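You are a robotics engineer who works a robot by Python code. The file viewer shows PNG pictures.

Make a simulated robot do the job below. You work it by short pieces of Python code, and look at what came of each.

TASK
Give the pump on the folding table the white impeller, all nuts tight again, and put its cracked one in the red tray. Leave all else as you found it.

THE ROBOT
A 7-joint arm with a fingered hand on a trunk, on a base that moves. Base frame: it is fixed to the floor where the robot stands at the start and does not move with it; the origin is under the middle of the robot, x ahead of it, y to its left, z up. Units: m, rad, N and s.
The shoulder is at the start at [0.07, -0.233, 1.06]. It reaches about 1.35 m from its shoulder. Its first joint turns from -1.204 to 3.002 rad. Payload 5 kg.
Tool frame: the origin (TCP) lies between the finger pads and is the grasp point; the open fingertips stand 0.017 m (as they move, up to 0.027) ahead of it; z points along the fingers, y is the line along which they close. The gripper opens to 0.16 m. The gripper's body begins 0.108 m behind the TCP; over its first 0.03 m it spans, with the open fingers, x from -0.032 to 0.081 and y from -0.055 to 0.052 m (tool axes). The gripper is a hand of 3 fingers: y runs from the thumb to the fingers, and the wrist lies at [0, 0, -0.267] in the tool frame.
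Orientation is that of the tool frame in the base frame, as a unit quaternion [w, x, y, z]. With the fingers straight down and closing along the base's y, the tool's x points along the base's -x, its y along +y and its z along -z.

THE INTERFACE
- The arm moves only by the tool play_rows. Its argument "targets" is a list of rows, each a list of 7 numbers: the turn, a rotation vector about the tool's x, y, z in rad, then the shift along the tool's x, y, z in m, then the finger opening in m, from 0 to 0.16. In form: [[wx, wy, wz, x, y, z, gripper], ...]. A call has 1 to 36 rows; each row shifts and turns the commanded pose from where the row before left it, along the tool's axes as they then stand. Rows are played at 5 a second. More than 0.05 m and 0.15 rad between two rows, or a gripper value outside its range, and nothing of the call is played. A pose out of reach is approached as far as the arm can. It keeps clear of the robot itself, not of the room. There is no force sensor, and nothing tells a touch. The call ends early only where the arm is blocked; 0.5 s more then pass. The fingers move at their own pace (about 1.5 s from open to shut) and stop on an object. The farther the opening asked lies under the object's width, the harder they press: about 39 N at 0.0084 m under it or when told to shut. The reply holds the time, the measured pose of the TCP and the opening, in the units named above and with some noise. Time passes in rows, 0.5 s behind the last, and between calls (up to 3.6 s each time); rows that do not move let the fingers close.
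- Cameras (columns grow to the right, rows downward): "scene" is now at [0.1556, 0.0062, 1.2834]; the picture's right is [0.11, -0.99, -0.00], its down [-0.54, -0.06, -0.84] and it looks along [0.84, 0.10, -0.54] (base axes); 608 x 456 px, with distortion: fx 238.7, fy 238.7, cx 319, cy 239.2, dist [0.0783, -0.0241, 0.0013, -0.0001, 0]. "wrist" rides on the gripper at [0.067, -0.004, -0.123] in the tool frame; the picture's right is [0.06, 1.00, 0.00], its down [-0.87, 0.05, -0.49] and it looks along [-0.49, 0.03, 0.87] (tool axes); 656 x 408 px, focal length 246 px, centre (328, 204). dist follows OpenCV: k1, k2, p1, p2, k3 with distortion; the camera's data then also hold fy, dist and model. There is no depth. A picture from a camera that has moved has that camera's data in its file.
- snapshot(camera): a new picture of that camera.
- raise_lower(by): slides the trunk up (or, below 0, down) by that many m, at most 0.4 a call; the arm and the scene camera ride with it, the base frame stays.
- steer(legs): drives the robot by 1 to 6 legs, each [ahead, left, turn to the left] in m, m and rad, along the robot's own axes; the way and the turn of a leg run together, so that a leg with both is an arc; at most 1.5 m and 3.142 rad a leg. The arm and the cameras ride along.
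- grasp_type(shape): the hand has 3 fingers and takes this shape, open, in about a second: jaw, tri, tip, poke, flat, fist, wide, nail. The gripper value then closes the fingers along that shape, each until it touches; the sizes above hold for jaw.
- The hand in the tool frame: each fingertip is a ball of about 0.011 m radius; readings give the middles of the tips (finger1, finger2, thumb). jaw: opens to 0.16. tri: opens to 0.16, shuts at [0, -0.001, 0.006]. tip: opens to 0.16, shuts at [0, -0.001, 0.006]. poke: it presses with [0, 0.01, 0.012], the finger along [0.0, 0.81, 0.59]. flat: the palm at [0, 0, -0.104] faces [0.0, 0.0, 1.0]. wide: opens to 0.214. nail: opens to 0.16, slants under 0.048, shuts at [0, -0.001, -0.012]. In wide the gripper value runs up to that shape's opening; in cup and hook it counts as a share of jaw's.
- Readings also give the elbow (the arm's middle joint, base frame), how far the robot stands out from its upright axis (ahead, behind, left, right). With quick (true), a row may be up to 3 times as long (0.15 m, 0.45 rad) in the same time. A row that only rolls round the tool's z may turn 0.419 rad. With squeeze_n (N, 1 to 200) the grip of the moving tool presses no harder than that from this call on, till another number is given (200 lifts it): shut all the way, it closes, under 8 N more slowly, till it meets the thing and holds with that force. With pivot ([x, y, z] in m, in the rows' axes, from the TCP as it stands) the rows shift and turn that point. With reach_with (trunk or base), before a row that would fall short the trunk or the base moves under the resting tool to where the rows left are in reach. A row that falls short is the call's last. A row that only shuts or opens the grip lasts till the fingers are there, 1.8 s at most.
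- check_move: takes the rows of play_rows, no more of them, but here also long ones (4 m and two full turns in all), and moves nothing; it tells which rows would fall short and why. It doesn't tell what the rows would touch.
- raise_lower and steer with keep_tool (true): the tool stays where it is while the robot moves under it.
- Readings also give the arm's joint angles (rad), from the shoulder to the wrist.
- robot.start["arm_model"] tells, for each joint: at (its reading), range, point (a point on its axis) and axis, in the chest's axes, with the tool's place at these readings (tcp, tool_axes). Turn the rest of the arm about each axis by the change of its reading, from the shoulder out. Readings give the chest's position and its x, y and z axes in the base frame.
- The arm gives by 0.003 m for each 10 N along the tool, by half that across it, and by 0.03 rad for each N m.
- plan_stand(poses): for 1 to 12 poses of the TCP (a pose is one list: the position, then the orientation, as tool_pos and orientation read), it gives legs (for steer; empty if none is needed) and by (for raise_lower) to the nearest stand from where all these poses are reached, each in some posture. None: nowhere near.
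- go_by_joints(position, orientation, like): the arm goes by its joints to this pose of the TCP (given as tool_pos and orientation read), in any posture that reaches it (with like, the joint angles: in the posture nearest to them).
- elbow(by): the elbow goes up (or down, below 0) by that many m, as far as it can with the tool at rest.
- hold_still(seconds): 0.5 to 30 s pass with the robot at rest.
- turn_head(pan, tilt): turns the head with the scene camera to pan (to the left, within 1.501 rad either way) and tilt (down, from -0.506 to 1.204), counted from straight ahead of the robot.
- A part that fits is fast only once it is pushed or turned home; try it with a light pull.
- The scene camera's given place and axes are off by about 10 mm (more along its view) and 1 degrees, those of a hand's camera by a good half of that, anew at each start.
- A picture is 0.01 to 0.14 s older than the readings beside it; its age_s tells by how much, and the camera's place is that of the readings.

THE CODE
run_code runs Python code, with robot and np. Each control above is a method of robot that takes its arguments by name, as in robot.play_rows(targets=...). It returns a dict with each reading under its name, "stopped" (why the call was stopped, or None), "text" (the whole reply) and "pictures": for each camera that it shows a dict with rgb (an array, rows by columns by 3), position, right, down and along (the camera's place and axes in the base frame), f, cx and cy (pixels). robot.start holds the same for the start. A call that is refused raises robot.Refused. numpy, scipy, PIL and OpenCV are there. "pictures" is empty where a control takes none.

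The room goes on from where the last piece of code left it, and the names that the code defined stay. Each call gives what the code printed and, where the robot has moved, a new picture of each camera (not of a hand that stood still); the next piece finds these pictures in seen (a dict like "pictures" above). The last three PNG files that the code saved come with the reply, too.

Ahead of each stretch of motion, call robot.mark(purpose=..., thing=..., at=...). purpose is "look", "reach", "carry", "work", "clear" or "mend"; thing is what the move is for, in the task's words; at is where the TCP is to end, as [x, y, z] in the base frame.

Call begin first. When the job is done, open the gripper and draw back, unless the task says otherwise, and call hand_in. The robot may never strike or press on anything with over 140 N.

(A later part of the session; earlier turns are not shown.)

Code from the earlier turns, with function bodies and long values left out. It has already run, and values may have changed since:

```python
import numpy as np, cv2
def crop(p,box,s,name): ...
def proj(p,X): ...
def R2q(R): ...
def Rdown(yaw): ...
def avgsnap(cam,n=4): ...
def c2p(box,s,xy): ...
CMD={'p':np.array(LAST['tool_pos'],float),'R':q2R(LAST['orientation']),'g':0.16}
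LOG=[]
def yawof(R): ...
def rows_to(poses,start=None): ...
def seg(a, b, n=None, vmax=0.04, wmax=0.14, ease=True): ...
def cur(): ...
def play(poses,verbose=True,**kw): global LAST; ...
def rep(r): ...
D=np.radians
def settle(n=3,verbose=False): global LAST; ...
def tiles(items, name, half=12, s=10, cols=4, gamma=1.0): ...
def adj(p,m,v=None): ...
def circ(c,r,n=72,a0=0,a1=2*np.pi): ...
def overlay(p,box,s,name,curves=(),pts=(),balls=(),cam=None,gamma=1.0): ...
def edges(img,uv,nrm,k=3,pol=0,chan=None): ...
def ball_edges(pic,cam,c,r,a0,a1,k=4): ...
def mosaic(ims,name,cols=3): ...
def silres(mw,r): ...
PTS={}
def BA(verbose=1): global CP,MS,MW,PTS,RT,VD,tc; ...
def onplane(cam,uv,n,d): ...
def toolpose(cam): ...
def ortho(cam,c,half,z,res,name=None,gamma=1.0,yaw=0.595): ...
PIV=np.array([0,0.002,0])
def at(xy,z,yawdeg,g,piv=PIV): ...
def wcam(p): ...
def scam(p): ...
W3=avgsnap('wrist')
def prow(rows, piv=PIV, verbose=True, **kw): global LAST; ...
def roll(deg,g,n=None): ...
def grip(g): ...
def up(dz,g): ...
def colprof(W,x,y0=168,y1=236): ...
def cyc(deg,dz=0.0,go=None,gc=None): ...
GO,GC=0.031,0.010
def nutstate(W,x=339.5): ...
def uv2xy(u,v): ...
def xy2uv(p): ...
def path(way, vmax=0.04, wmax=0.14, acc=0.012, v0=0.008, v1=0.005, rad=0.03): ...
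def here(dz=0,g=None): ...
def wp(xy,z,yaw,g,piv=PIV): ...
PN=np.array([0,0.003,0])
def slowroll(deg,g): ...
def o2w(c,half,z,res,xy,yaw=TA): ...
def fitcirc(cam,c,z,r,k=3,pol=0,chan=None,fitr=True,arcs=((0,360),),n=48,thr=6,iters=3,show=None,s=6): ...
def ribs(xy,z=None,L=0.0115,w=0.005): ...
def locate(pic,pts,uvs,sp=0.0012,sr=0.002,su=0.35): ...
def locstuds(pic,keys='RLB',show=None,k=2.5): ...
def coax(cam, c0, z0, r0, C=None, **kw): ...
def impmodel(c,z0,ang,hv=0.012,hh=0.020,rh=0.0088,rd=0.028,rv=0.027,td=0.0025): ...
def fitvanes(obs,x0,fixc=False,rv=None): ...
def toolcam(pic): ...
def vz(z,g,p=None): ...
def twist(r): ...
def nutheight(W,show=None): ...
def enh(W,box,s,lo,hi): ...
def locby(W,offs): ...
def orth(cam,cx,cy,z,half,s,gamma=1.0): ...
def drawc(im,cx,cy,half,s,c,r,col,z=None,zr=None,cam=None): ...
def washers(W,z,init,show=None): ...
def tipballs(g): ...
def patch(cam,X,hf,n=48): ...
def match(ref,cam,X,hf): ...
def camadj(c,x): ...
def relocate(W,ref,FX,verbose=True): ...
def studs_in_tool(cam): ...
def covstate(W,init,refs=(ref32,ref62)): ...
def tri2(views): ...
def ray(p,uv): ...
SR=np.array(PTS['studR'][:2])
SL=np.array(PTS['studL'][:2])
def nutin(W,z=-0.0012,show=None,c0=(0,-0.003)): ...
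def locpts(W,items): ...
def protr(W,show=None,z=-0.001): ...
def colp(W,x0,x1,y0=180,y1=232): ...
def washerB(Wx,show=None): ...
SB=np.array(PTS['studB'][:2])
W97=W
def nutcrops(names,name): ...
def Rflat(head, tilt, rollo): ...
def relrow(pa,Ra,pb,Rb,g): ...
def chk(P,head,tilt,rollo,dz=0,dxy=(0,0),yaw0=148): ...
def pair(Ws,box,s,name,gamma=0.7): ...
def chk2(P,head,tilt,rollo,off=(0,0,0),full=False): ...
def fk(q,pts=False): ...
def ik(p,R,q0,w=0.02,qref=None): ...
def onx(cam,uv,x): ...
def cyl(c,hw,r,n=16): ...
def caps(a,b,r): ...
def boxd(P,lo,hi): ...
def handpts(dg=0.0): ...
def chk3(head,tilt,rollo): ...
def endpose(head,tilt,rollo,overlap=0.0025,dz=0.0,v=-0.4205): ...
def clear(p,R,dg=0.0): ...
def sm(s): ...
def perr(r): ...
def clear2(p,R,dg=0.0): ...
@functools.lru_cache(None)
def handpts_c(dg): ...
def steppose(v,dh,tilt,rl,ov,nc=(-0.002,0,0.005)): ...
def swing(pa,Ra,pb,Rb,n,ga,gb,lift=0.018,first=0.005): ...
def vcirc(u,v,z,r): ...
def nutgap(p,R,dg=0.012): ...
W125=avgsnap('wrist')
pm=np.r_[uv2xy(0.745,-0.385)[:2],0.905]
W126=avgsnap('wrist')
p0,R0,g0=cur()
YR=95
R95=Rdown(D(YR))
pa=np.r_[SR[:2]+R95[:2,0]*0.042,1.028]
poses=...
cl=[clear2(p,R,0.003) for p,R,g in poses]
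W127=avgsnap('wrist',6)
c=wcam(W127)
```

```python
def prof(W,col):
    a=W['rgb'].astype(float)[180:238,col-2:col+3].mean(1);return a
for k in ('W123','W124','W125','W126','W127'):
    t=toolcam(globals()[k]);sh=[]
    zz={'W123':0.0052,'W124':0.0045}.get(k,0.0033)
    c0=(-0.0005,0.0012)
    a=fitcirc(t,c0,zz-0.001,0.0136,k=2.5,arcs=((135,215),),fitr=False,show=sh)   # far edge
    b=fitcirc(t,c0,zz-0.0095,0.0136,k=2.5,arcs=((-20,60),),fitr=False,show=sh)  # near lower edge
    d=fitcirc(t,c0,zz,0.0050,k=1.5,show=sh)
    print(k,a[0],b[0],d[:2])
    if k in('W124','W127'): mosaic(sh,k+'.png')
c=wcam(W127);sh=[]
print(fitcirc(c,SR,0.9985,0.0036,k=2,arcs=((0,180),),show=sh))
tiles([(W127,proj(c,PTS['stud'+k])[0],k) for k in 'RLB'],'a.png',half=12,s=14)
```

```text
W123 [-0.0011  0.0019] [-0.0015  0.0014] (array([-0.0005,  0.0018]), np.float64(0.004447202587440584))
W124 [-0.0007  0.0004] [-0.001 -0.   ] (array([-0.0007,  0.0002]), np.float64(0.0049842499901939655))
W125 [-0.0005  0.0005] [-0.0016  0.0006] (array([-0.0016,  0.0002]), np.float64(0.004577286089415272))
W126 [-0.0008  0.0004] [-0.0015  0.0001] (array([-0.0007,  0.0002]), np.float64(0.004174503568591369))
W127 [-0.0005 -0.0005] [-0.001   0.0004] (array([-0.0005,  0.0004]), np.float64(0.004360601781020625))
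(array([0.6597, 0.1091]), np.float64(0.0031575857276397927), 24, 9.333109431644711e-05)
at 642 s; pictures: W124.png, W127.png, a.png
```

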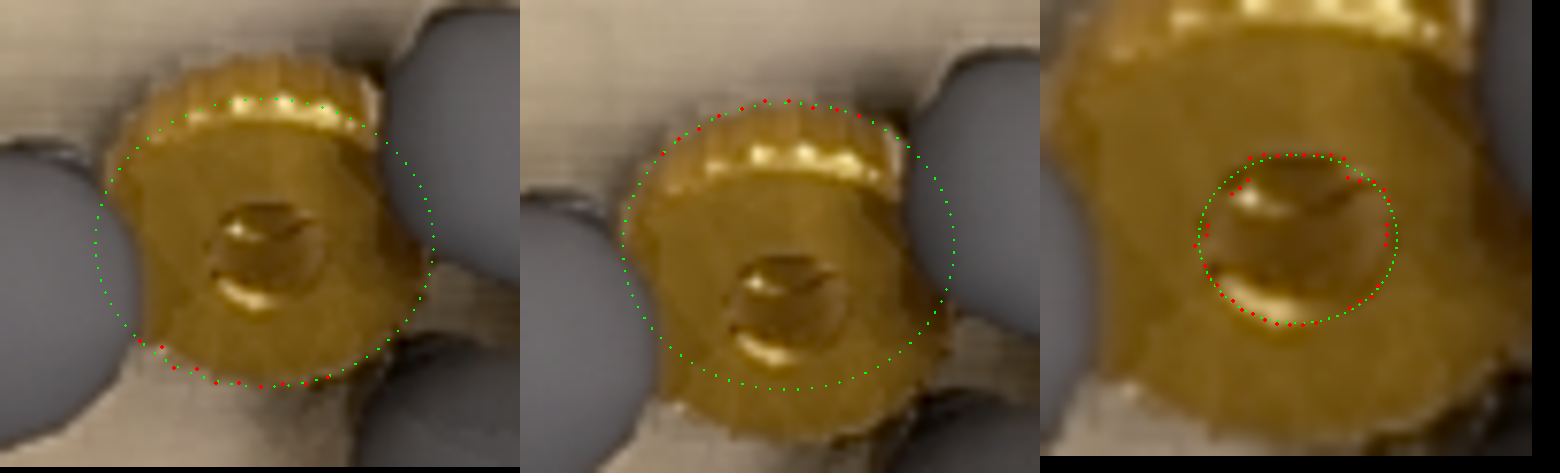

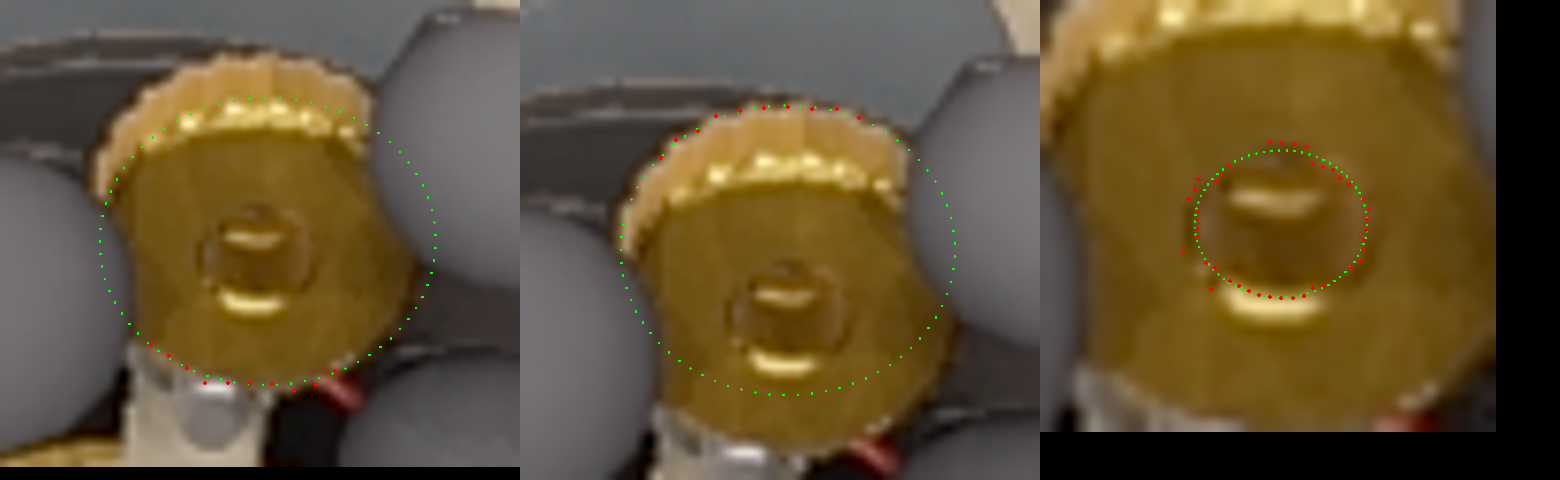

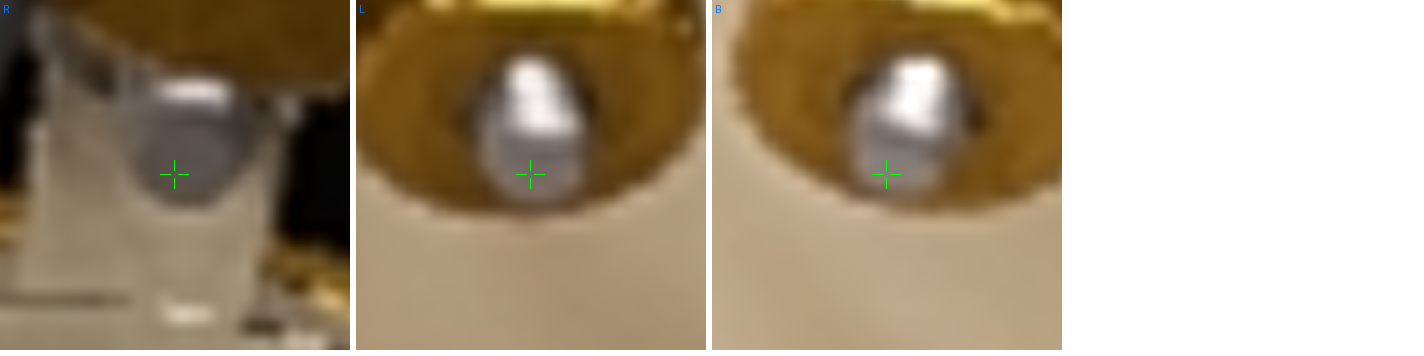

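```python
cc,pt,Rt=locby(W127,{'R':(0.8,-0.6),'L':(0.3,-0.6),'B':(0.6,-0.6)})
NB=np.array([-0.0008,-0.0003,0.012])
tgt=np.r_[SR[:2],0.9997+0.005]-Rt@NB
p0,R0,g0=cur();pb=p0+(tgt-pt);print(tgt,pb)
poses=path([(p0,YR,0.0),(np.r_[pb[:2],p0[2]-0.002],YR,0.0),(pb,YR,0.0)],vmax=0.012,acc=0.004,v0=0.005,v1=0.002,rad=0.012)
r=play(poses,squeeze_n=7)
W128=avgsnap('wrist',6);c=wcam(W128)
overlay(c,(238,160,438,330),5,'w.png',[circ(np.r_[SR[:2],0.9996],0.003),circ(np.r_[SR[:2],0.979],0.009),circ(PTS['top'],0.013)],[np.r_[SL[:2],0.9996],np.r_[SB[:2],0.9996]],gamma=0.7)
tiles([(W128,proj(c,PTS['stud'+k])[0],k) for k in 'RLB'],'a.png',half=12,s=14);print(toolpose(c)[0])
```

```text
loc [ 0.5  0.2  0.5  0.3 -0.1  0.3] [[-0.1, 0.0], [0.1, 0.0], [0.0, -0.0]] [0.6617 0.0677 1.0272] [-0.0033 -0.0015 -1.    ]
[0.6602 0.1083 1.0167] [0.6625 0.1079 1.0175]
t 643.3 pos [0.6605, 0.1088, 1.0163] yaw 94.8 err mm [-2.   0.9 -1.2] rot mrad [ 0. -6. -4.] w 0.0142 q [2.559, 0.363, -2.171, 1.742, -1.265, 0.85, 0.169] tips [[0.0147, 0.0154, -0.011], [-0.0144, 0.0171, -0.0121], [0.0, -0.022, -0.0137]]
[0.661  0.1096 1.0159]
at 643 s; pictures: scene, wrist, w.png, a.png
```

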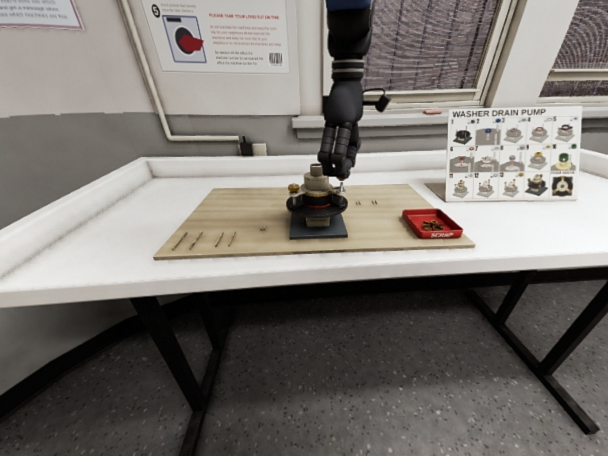

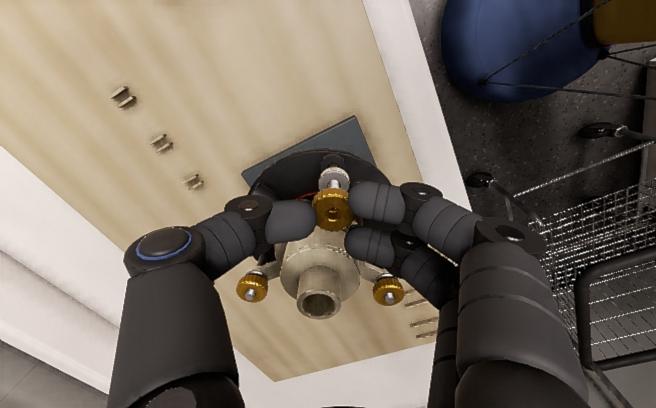

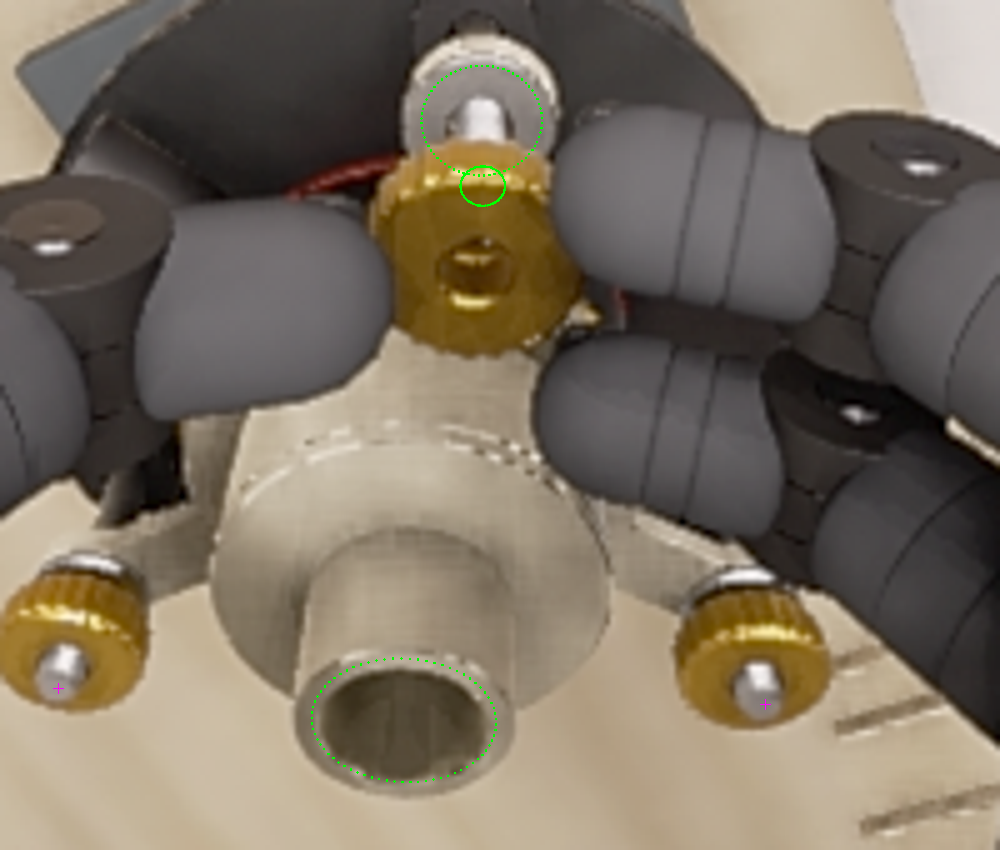

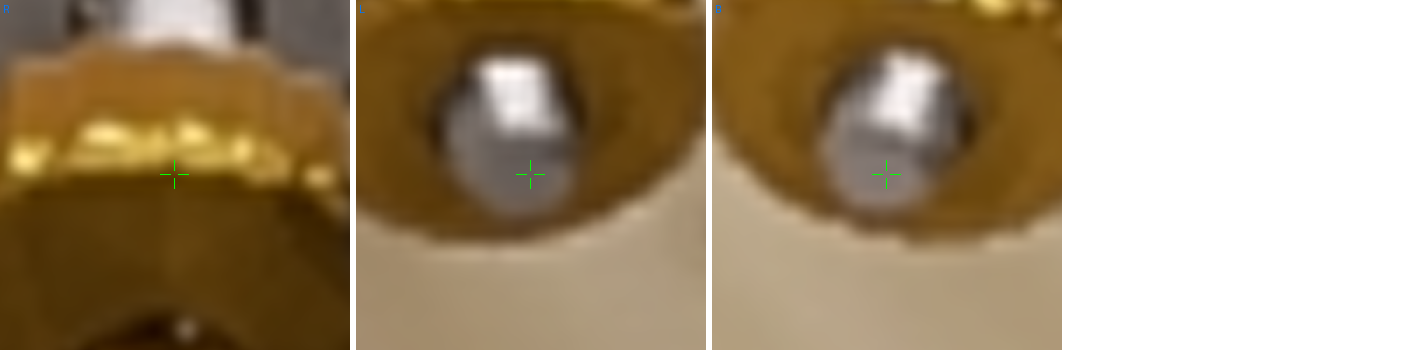

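```python
cc,pt,Rt=locby(W128,{'R':(0.1,-0.1),'L':(-0.4,0),'B':(-0.2,-0.2)})
d=np.r_[SR[:2],0]-(pt+Rt@NB);d[2]=0;print(d,pt+Rt@NB)
p0,R0,g0=cur()
r=play([(p0+d*a+[0,0,-z],R0,0.0) for a,z in ((1,0.0005),(1,0.002),(1,0.004),(1,0.006),(1,0.008),(1,0.010))],squeeze_n=7)
W129=avgsnap('wrist',4);c=wcam(W129);print(toolpose(c)[0]-CMD['p'],toolpose(c)[0])
pair([W128,W129],(288,160,388,250),7,'w.png')
```

```text
loc [ 0.  -0.   0.1  0.  -0.1  1.1] [[-0.2, 0.0], [0.2, -0.1], [0.0, 0.0]] [0.6609 0.1096 1.016 ] [ 0.0046  0.0007 -1.    ]
[-0.0008 -0.0013  0.    ] [0.6612 0.1104 1.004 ]
t 644.9 pos [0.6587, 0.1076, 1.0057] yaw 94.8 err mm [-3.   1.  -1.8] rot mrad [ 0. -6. -4.] w 0.0142 q [2.553, 0.367, -2.176, 1.759, -1.244, 0.836, 0.19] tips [[0.0147, 0.0154, -0.011], [-0.0144, 0.0171, -0.0121], [0.0, -0.022, -0.0137]]
[-0.0027  0.003  -0.002 ] [0.659  0.1095 1.0055]
at 645 s; pictures: scene, wrist, w.png
```

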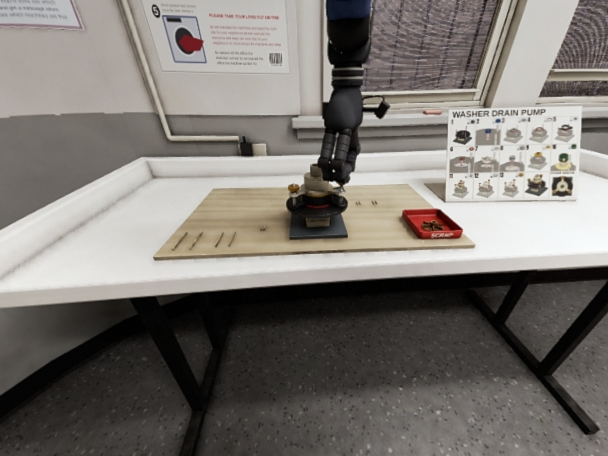

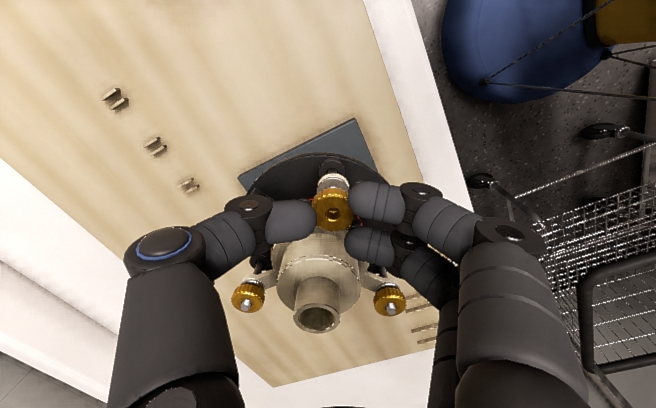

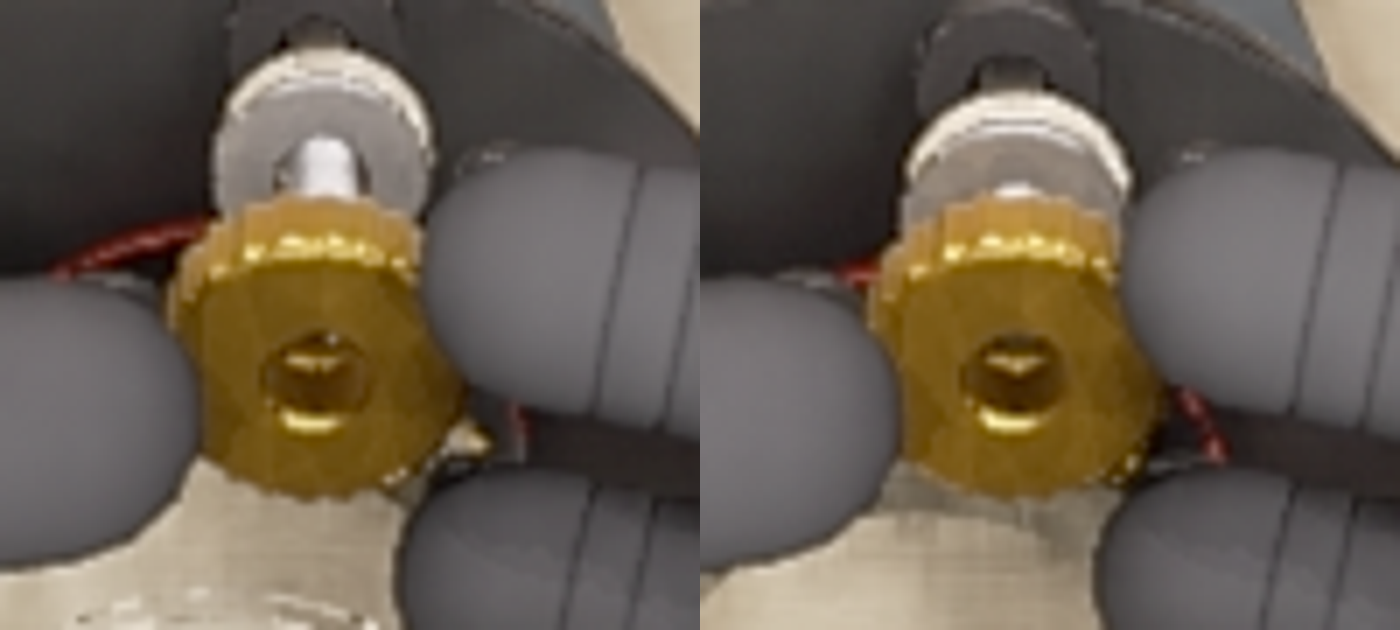

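```python
p0,R0,g0=cur()
r=play([(p0+[0.0004*a,-0.0002*a,-z],R0,0.0) for a,z in ((0.5,0.002),(1,0.005),(1,0.0075),(1,0.0095),(1,0.0105))],squeeze_n=7)
W130=avgsnap('wrist',4);c=wcam(W130);print(toolpose(c)[0]-CMD['p'],toolpose(c)[0])
pair([W129,W130],(288,160,388,250),7,'w.png')
```

```text
t 646.0 pos [0.6594, 0.108, 0.996] yaw 94.9 err mm [-2.7  1.6 -1. ] rot mrad [ 0. -6. -1.] w 0.0142 q [2.539, 0.374, -2.173, 1.772, -1.237, 0.82, 0.202] tips [[0.0147, 0.0154, -0.011], [-0.0144, 0.0171, -0.0121], [0.0, -0.022, -0.0137]]
[-0.002   0.0018 -0.0025] [0.6602 0.1081 0.9945]
at 646 s; pictures: scene, wrist, w.png
```

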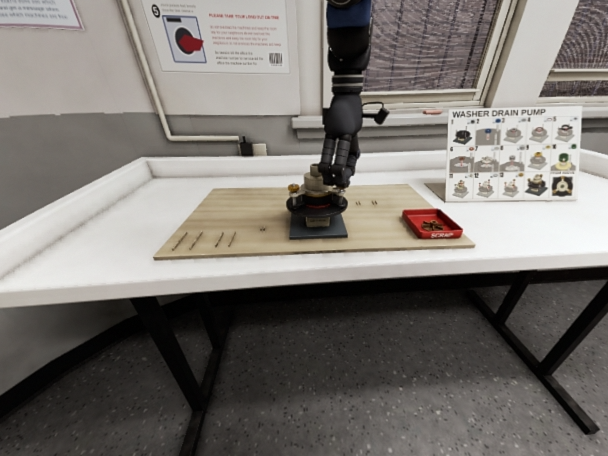

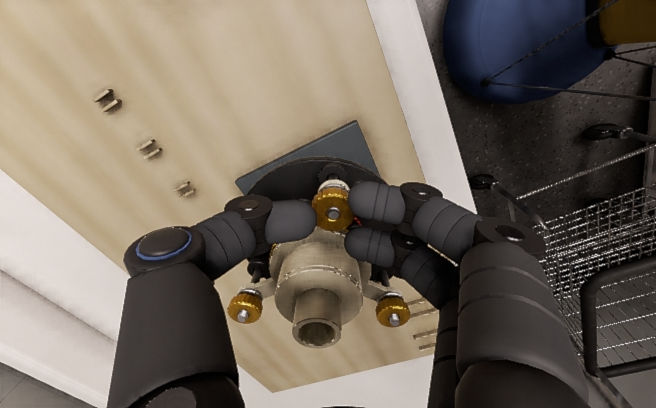

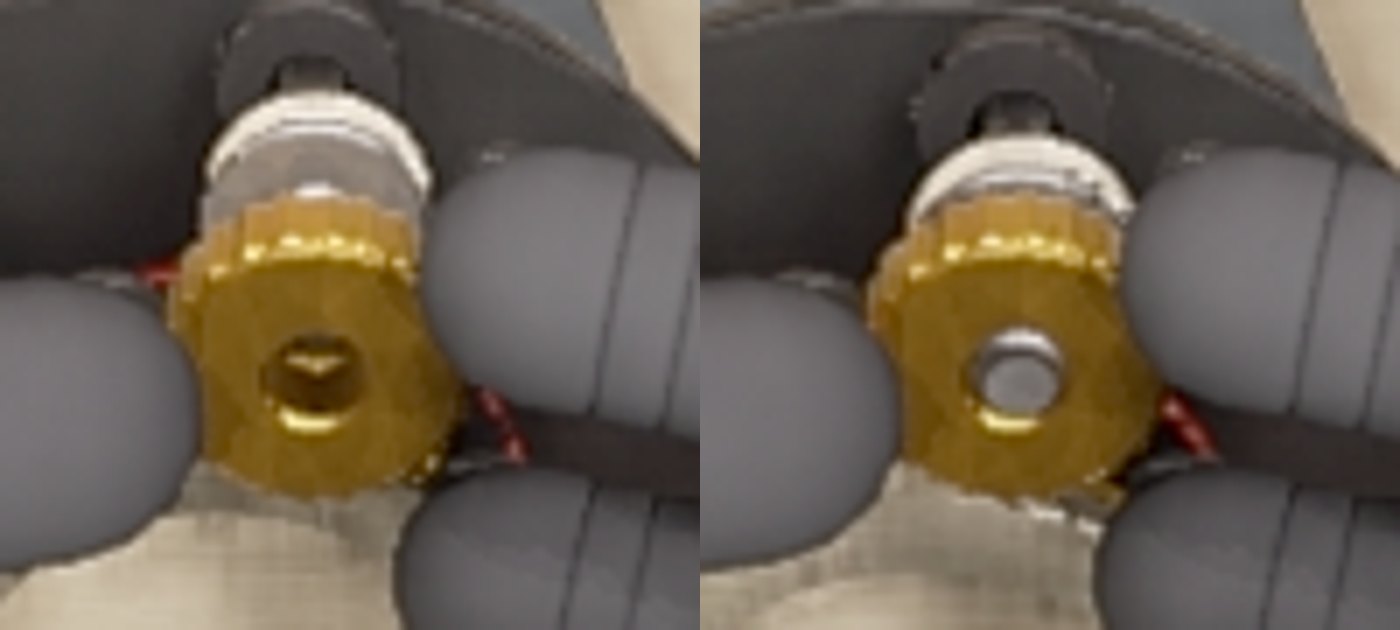

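```python
p0,R0,g0=cur()
robot.mark(purpose='clear',thing='brass cover nut',at=[float(p0[0]),float(p0[1]),1.028])
r=play([(p0,R0,0.034)]+[(p0+[0,0,z],R0,g) for z,g in ((0.004,0.038),(0.013,0.044),(0.024,0.046),(0.031,0.046))],squeeze_n=18)
r=robot.grasp_type(shape='jaw');CMD['g']=0.16;rep(r)
W131=avgsnap('wrist',4);crop(W131,(268,140,408,250),7,'w.png')
for i,(cm,rr) in enumerate(LOG):
    p,R,g=cm
    if min(np.linalg.norm(p[:2]-SL[:2]),np.linalg.norm(p[:2]-SB[:2]))<0.008 and p[2]<1.03 and rr['t']>400:
        print(i,rr['t'],np.round(p,4),round(np.degrees(yawof(R))),g,np.round(rr['tool_pos'],4),rr['gripper_width'])
for k in ['W%d'%i for i in range(78,103)]:
    if k in globals():
        tp,Rt=toolpose(wcam(globals()[k]));print(k,np.round(tp,4),round(np.degrees(yawof(Rt))))
```

```text
t 648.6 pos [0.6601, 0.1077, 1.0252] yaw 94.8 err mm [-2.   1.3 -2.8] rot mrad [ 0. -6. -4.] w 0.0471 q [2.571, 0.36, -2.175, 1.735, -1.272, 0.862, 0.159] tips [[0.0153, 0.0342, -0.0107], [-0.0153, 0.0334, -0.0111], [-0.0002, -0.0349, -0.0134]]
t 649.5 pos [0.6601, 0.1076, 1.025] yaw 94.8 err mm [-2.   1.2 -3. ] rot mrad [ 0. -6. -4.] w 0.1593 q [2.571, 0.36, -2.175, 1.735, -1.272, 0.864, 0.159] tips [[0.0148, 0.0911, 0.0064], [-0.0154, 0.0916, 0.007], [-0.0002, -0.0903, 0.0062]]
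137 444.9 [0.5949 0.2059 1.024 ] -174 0.01 [0.5961 0.2071 1.0223] 0.0182
138 446.2 [0.595  0.2051 1.014 ] -174 0.01 [0.5952 0.2056 1.0129] 0.0182
139 447.7 [0.595  0.2051 0.999 ] -174 0.01 [0.5947 0.206  0.9989] 0.0182
140 458.9 [0.598  0.2034 0.9975] 116 0.01 [0.598  0.2037 0.9963] 0.0162
141 473.4 [0.598  0.2034 0.9975] 116 0.01 [0.5978 0.204  0.9969] 0.0155
142 488.7 [0.598  0.2034 0.9975] 116 0.01 [0.5977 0.2031 0.9958] 0.019
143 492.8 [0.598  0.2034 0.996 ] 116 0.01 [0.5982 0.2039 0.995 ] 0.0158
144 497.0 [0.598  0.2034 0.996 ] 116 0.01 [0.5977 0.2042 0.9946] 0.0158
145 501.1 [0.598  0.2034 0.996 ] 116 0.01 [0.5979 0.2035 0.9952] 0.0174
146 504.9 [0.598  0.2034 0.996 ] 116 0.01 [0.5958 0.2031 0.9933] 0.0174
147 508.5 [0.5968 0.2048 0.996 ] 151 0.01 [0.597  0.2044 0.9936] 0.0199
148 509.6 [0.598  0.2034 0.996 ] 116 0.01 [0.5979 0.2043 0.9949] 0.0191
149 520.9 [0.595  0.2051 0.996 ] -174 0.01 [0.5943 0.2067 0.9954] 0.0181
150 522.8 [0.595  0.2051 1.016 ] -174 0.033 [0.5951 0.2053 1.0131] 0.0342
154 531.1 [0.7153 0.2195 1.023 ] -100 0.01 [0.7161 0.221  1.023 ] 0.0186
155 532.7 [0.7139 0.2202 1.011 ] -100 0.01 [0.7154 0.221  1.0097] 0.0186
156 534.2 [0.7139 0.2202 0.998 ] -100 0.01 [0.7137 0.2206 0.998 ] 0.0183
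157 545.8 [0.7163 0.2226 0.9968] -170 0.01 [0.7178 0.2219 0.9961] 0.0191
158 560.5 [0.7163 0.2226 0.9968] -170 0.01 [0.7179 0.2219 0.9958] 0.0215
159 574.9 [0.7163 0.2226 0.9958] -170 0.01 [0.7189 0.2226 0.9939] 0.0166
160 577.0 [0.7163 0.2226 1.0158] -170 0.033 [0.7179 0.2222 1.0155] 0.0331
W78 [0.8205 0.0339 0.8807] 124
W79 [0.6626 0.1108 1.0269] 135
W80 [0.8637 0.143  0.9061] 140
W81 [0.8624 0.143  0.8943] 140
W82 [0.5945 0.2075 1.021 ] -174
W83 [0.5965 0.2055 1.0129] -174
W84 [0.5953 0.2057 0.9976] -174
W85 [0.5974 0.2047 0.9944] 116
W86 [0.5978 0.2028 0.9966] 115
W87 [0.5991 0.2049 0.994 ] 116
W88 [0.5986 0.2043 0.9927] 116
W89 [0.5989 0.2036 0.9932] 116
W90 [0.5976 0.2048 0.9933] 116
W91 [0.5987 0.2039 0.9942] 116
W92 [0.5948 0.2059 0.9936] -174
W93 [0.8294 0.1877 0.9062] -150
W94 [0.8257 0.1884 0.8979] -150
W95 [0.7169 0.22   1.022 ] -100
W96 [0.7148 0.2187 1.0099] -100
W97 [0.7159 0.2199 0.9964] -100
W98 [0.7165 0.2218 0.9953] -170
W99 [0.7194 0.2228 0.9946] -170
W100 [0.773  0.1071 1.0387] 150
W101 [0.7732 0.112  0.906 ] 148
W102 [0.7703 0.1125 0.861 ] 148
at 649 s; pictures: scene, wrist, w.png
```

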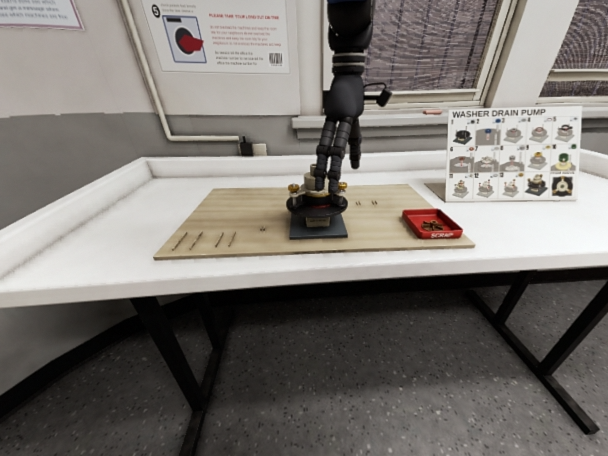

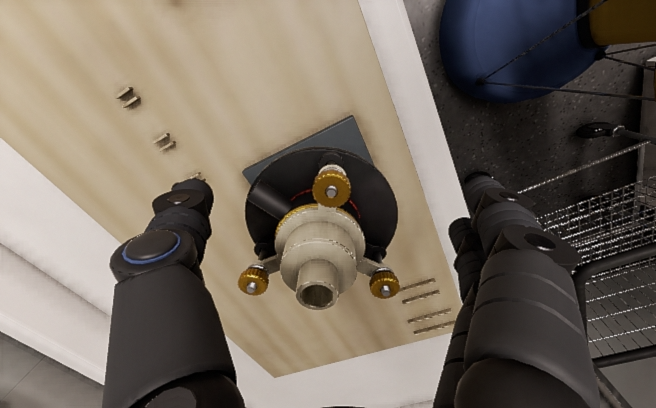

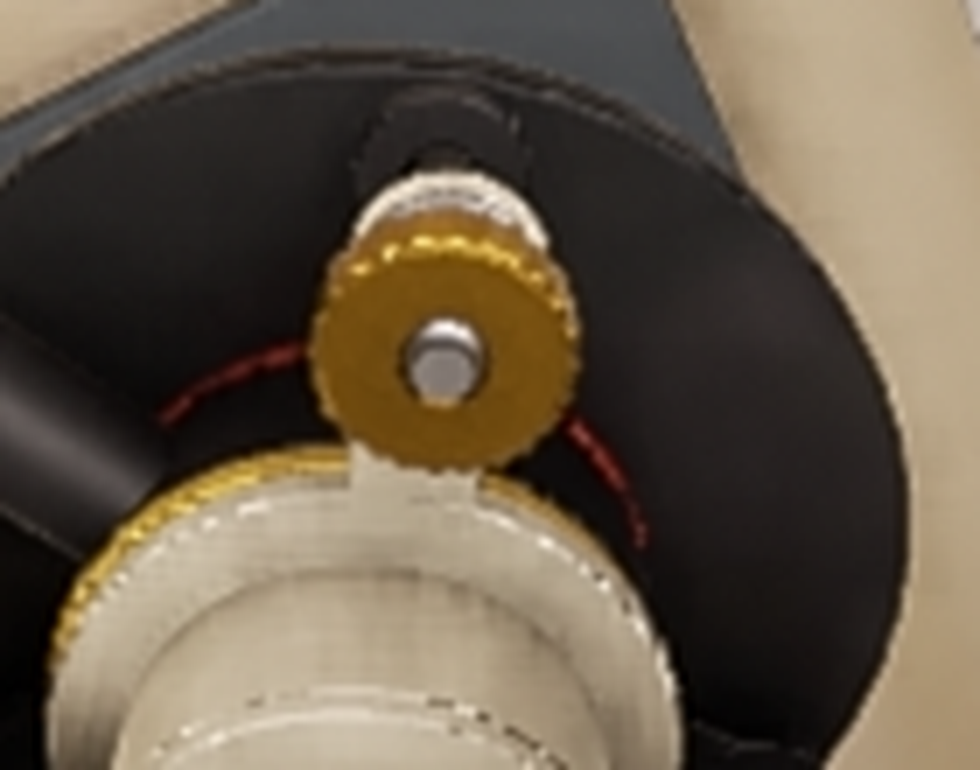

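```python
CMD['p']=CMD['p']+np.array([-0.0019,0.0014,-0.001])
p0,R0,g0=cur()
pb=at(SR,0.9982,135,GO,PN)[0];print(p0,pb)
robot.mark(purpose='reach',thing='brass cover nut',at=[float(x) for x in pb])
n=7;poses=[]
for i in range(1,n+1):
    s=i/n
    poses.append((np.r_[p0[:2]+(pb[:2]-p0[:2])*s,p0[2]-0.004*s*s],Rdown(D(95+40*(0.5*s+0.5*sm(s)))),max(0.034,0.16-0.126*i/5)))
poses+=[(np.r_[pb[:2],z],Rdown(D(135)),g) for z,g in ((1.015,0.034),(1.006,0.034),(1.0,GO),(0.9982,GO))]
r=play(poses,squeeze_n=18)
W132=avgsnap('wrist',4);c=wcam(W132);print(toolpose(c)[0]-CMD['p'])
sh=[];t=toolcam(W132);print(fitcirc(t,(0,0.003),0.0005,0.0136,k=4,arcs=((140,220),),fitr=False,show=sh),nutin(W132,z=0.001,c0=(0,0.003)))
pair([W3,W97,W132],(298,170,378,250),6,'w.png')
```

```text
[0.6602 0.1078 1.027 ] [0.6625 0.1112 0.9982]
t 652.3 pos [0.6628, 0.1109, 0.997] yaw 134.6 err mm [ 0.3 -0.3 -1.2] rot mrad [ 3.  1. -8.] w 0.0312 q [2.562, 0.356, -2.215, 1.766, -1.19, 0.845, -0.482] tips [[0.0146, 0.024, 0.0057], [-0.015, 0.0238, 0.0061], [0.0004, -0.0266, 0.0039]]
[ 0.0011 -0.0004 -0.001 ]
(array([-0.0004,  0.004 ]), 0.0136, 8, 0.000654925409507923) (array([-0.0004,  0.0053]), np.float64(0.0054448634388027765), 26, 0.00020779856012083375)
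at 652 s; pictures: scene, wrist, w.png
```

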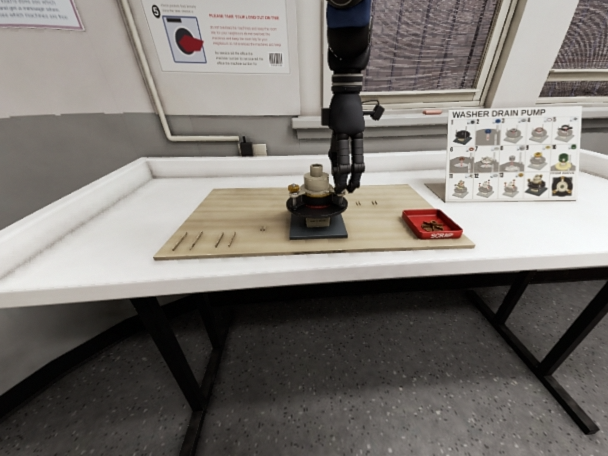

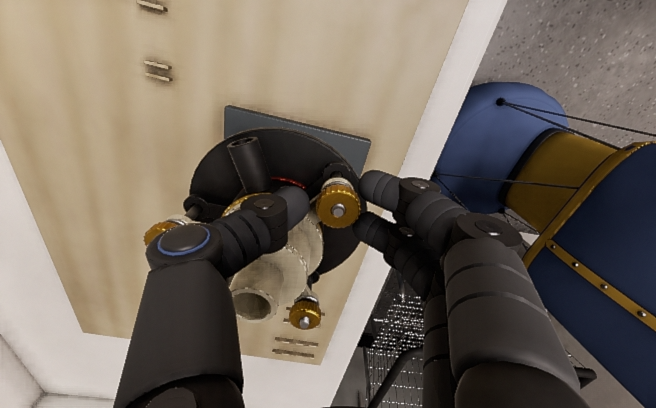

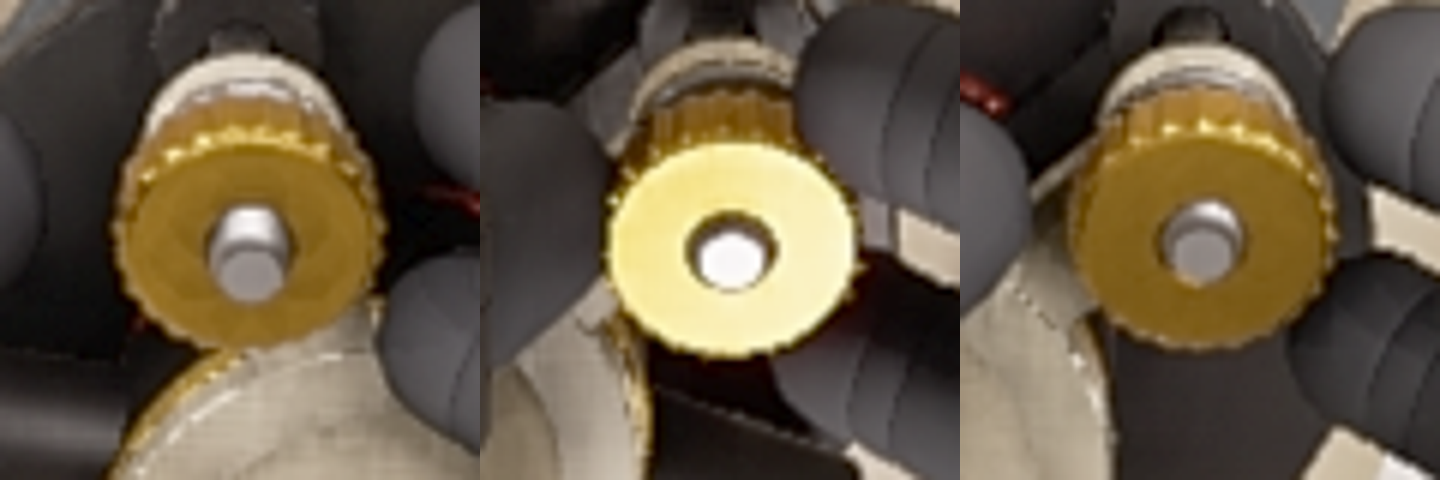

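```python
robot.mark(purpose='work',thing='brass cover nut',at=[float(x) for x in at(SR,0.997,65,GC,PN)[0]])
r=prow(grip(GC)+up(-0.0012,GC)+roll(-70,GC)+cyc(-70)*3,piv=PN,squeeze_n=18)
print(twist(r))
W133=avgsnap('wrist',4);nutcrops(['W3','W132','W133','W85','W98'],'w.png')
```

```text
t 664.2 pos [0.6636, 0.1078, 0.9967] yaw 64.7 err mm [ 0.5 -0.  -0.3] rot mrad [ 6. -6. -6.] w 0.0171 q [2.48, 0.41, -2.079, 1.761, -1.335, 0.771, 0.7] tips [[0.0145, 0.0196, 0.0057], [-0.0145, 0.0183, 0.0061], [-0.0001, -0.0198, 0.0046]]
(np.float64(-5.6), np.float64(-5.0))
at 664 s; pictures: scene, wrist, w.png
```

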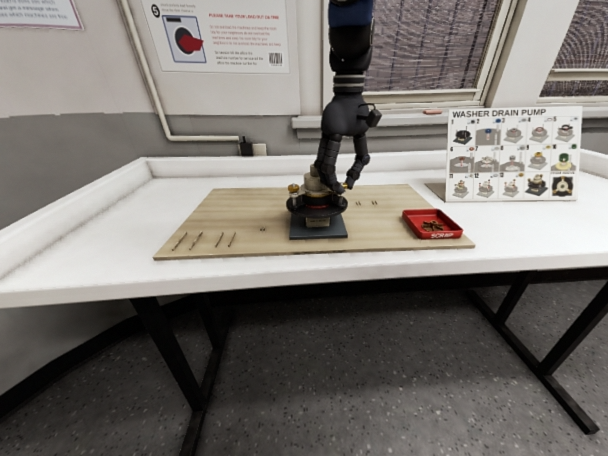

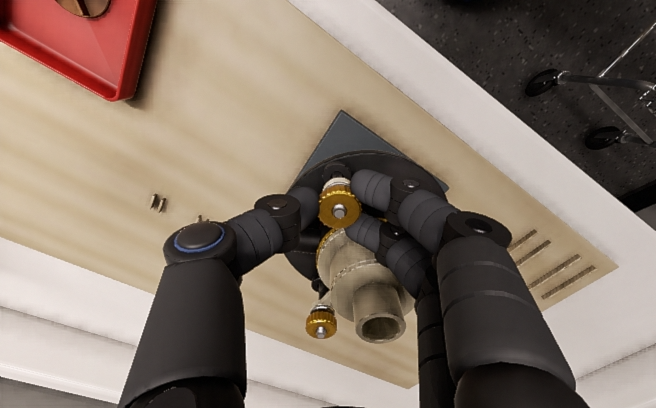

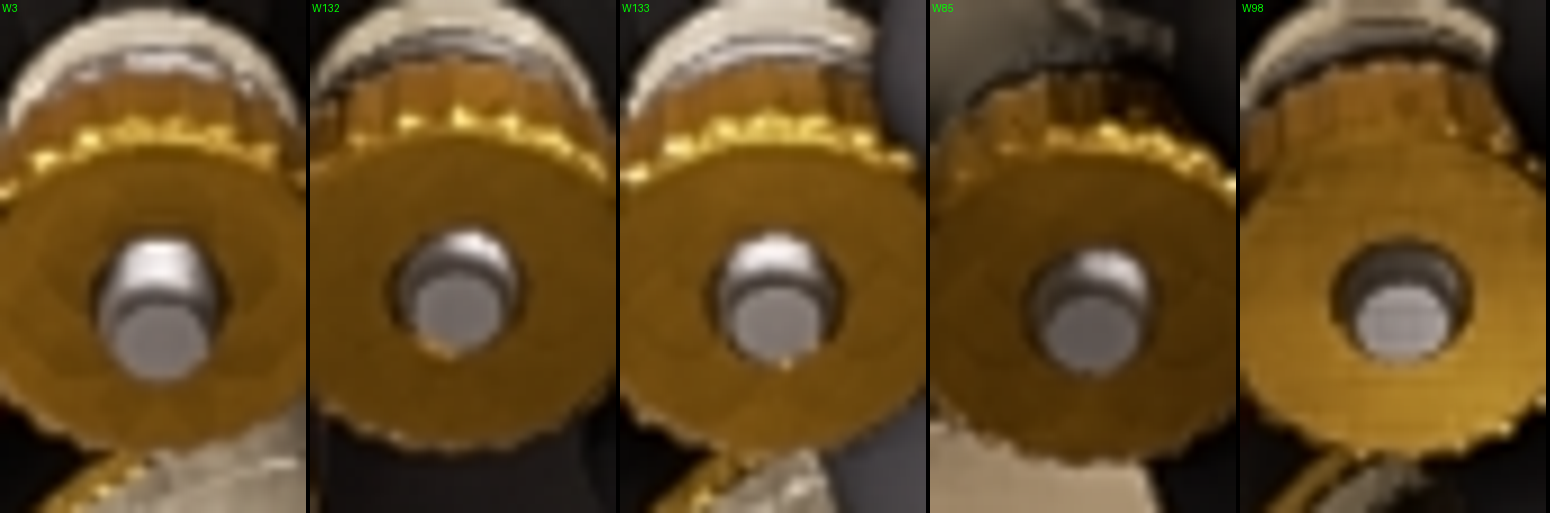

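```python
rows=cyc(-70)*3+cyc(-70,dz=-0.0008)
r=prow(rows,piv=PN,squeeze_n=18);print(twist(r))
r=prow(cyc(-70),piv=PN,squeeze_n=18);print(twist(r))
W134=avgsnap('wrist',4);nutcrops(['W3','W133','W134','W86','W99'],'w.png')
```

```text
t 678.9 pos [0.6631, 0.1076, 0.9962] yaw 64.6 err mm [ 0.  -0.2  0. ] rot mrad [ 4. -2. -7.] w 0.0197 q [2.478, 0.407, -2.079, 1.758, -1.34, 0.775, 0.698] tips [[0.0149, 0.0182, 0.0051], [-0.0145, 0.0183, 0.0061], [0.0002, -0.0204, 0.0033]]
(np.float64(-7.3), np.float64(-5.8))
t 683.1 pos [0.6641, 0.1086, 0.9951] yaw 64.4 err mm [ 1.   0.8 -1.1] rot mrad [  4.  -7. -10.] w 0.0199 q [2.482, 0.405, -2.086, 1.759, -1.335, 0.775, 0.703] tips [[0.0154, 0.019, 0.0051], [-0.0154, 0.0189, 0.0044], [0.0002, -0.0189, 0.0035]]
(np.float64(-10.1), np.float64(-9.5))
at 683 s; pictures: scene, wrist, w.png
```

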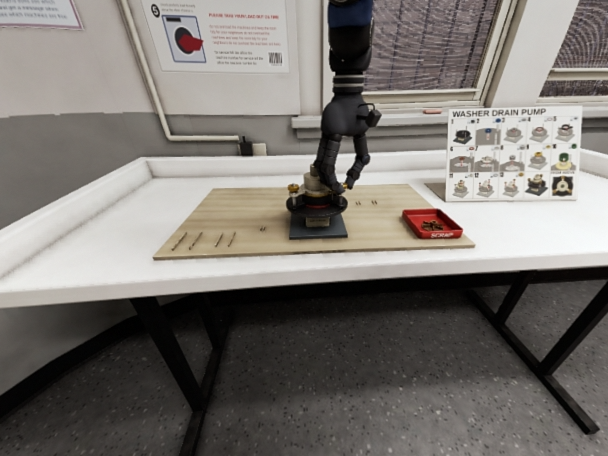

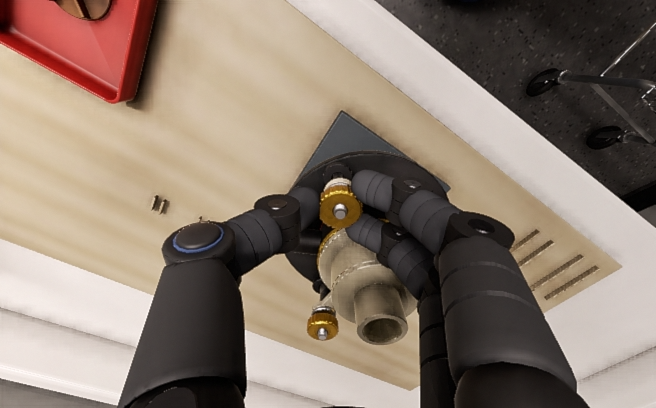

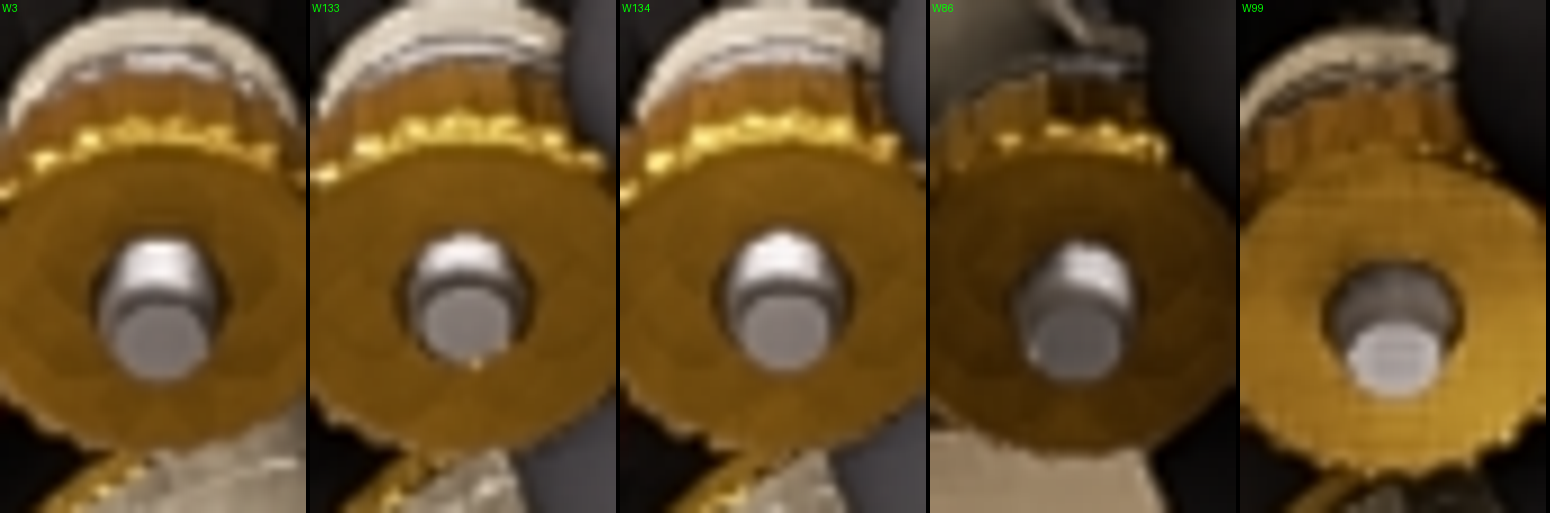

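```python
TR=630
for i in range(4):
    r=prow(cyc(-70),piv=PN,squeeze_n=22);TR+=70;tw=twist(r);print(TR,tw)
    globals()['W%d'%(135+i)]=avgsnap('wrist',3)
    if np.mean(tw)>-2: break
nutcrops(['W3','W134']+['W%d'%(135+k) for k in range(max(0,i-2),i+1)],'w.png')
```

```text
t 687.3 pos [0.6621, 0.1077, 0.9956] yaw 64.7 err mm [-1.  -0.1 -0.6] rot mrad [-1. -3. -6.] w 0.0174 q [2.489, 0.4, -2.098, 1.756, -1.326, 0.785, 0.698] tips [[0.0152, 0.0177, 0.0061], [-0.0149, 0.0164, 0.0063], [-0.0001, -0.0205, 0.0035]]
700 (np.float64(-5.6), np.float64(-6.5))
t 691.1 pos [0.6629, 0.106, 0.9943] yaw 64.6 err mm [-0.2 -1.8 -1.9] rot mrad [ 4.  0. -7.] w 0.0157 q [2.489, 0.403, -2.098, 1.759, -1.321, 0.784, 0.702] tips [[0.0151, 0.0151, 0.0053], [-0.0149, 0.0164, 0.0063], [-0.0002, -0.017, 0.004]]
770 (np.float64(-7.3), np.float64(-6.5))
t 694.7 pos [0.6628, 0.1069, 0.9947] yaw 64.5 err mm [-0.3 -0.9 -1.5] rot mrad [-2. -4. -8.] w 0.0171 q [2.494, 0.398, -2.105, 1.759, -1.319, 0.789, 0.702] tips [[0.015, 0.0178, 0.0057], [-0.0153, 0.0189, 0.0055], [0.0005, -0.0192, 0.0045]]
840 (np.float64(-8.4), np.float64(-6.4))
t 699.1 pos [0.6632, 0.1073, 0.9949] yaw 64.4 err mm [ 0.1 -0.5 -1.3] rot mrad [  4.  -2. -10.] w 0.0205 q [2.494, 0.4, -2.107, 1.759, -1.314, 0.787, 0.707] tips [[0.0153, 0.0181, 0.0048], [-0.0146, 0.018, 0.0047], [0.0001, -0.0191, 0.0047]]
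910 (np.float64(-10.1), np.float64(-9.6))
at 699 s; pictures: scene, wrist, w.png
```

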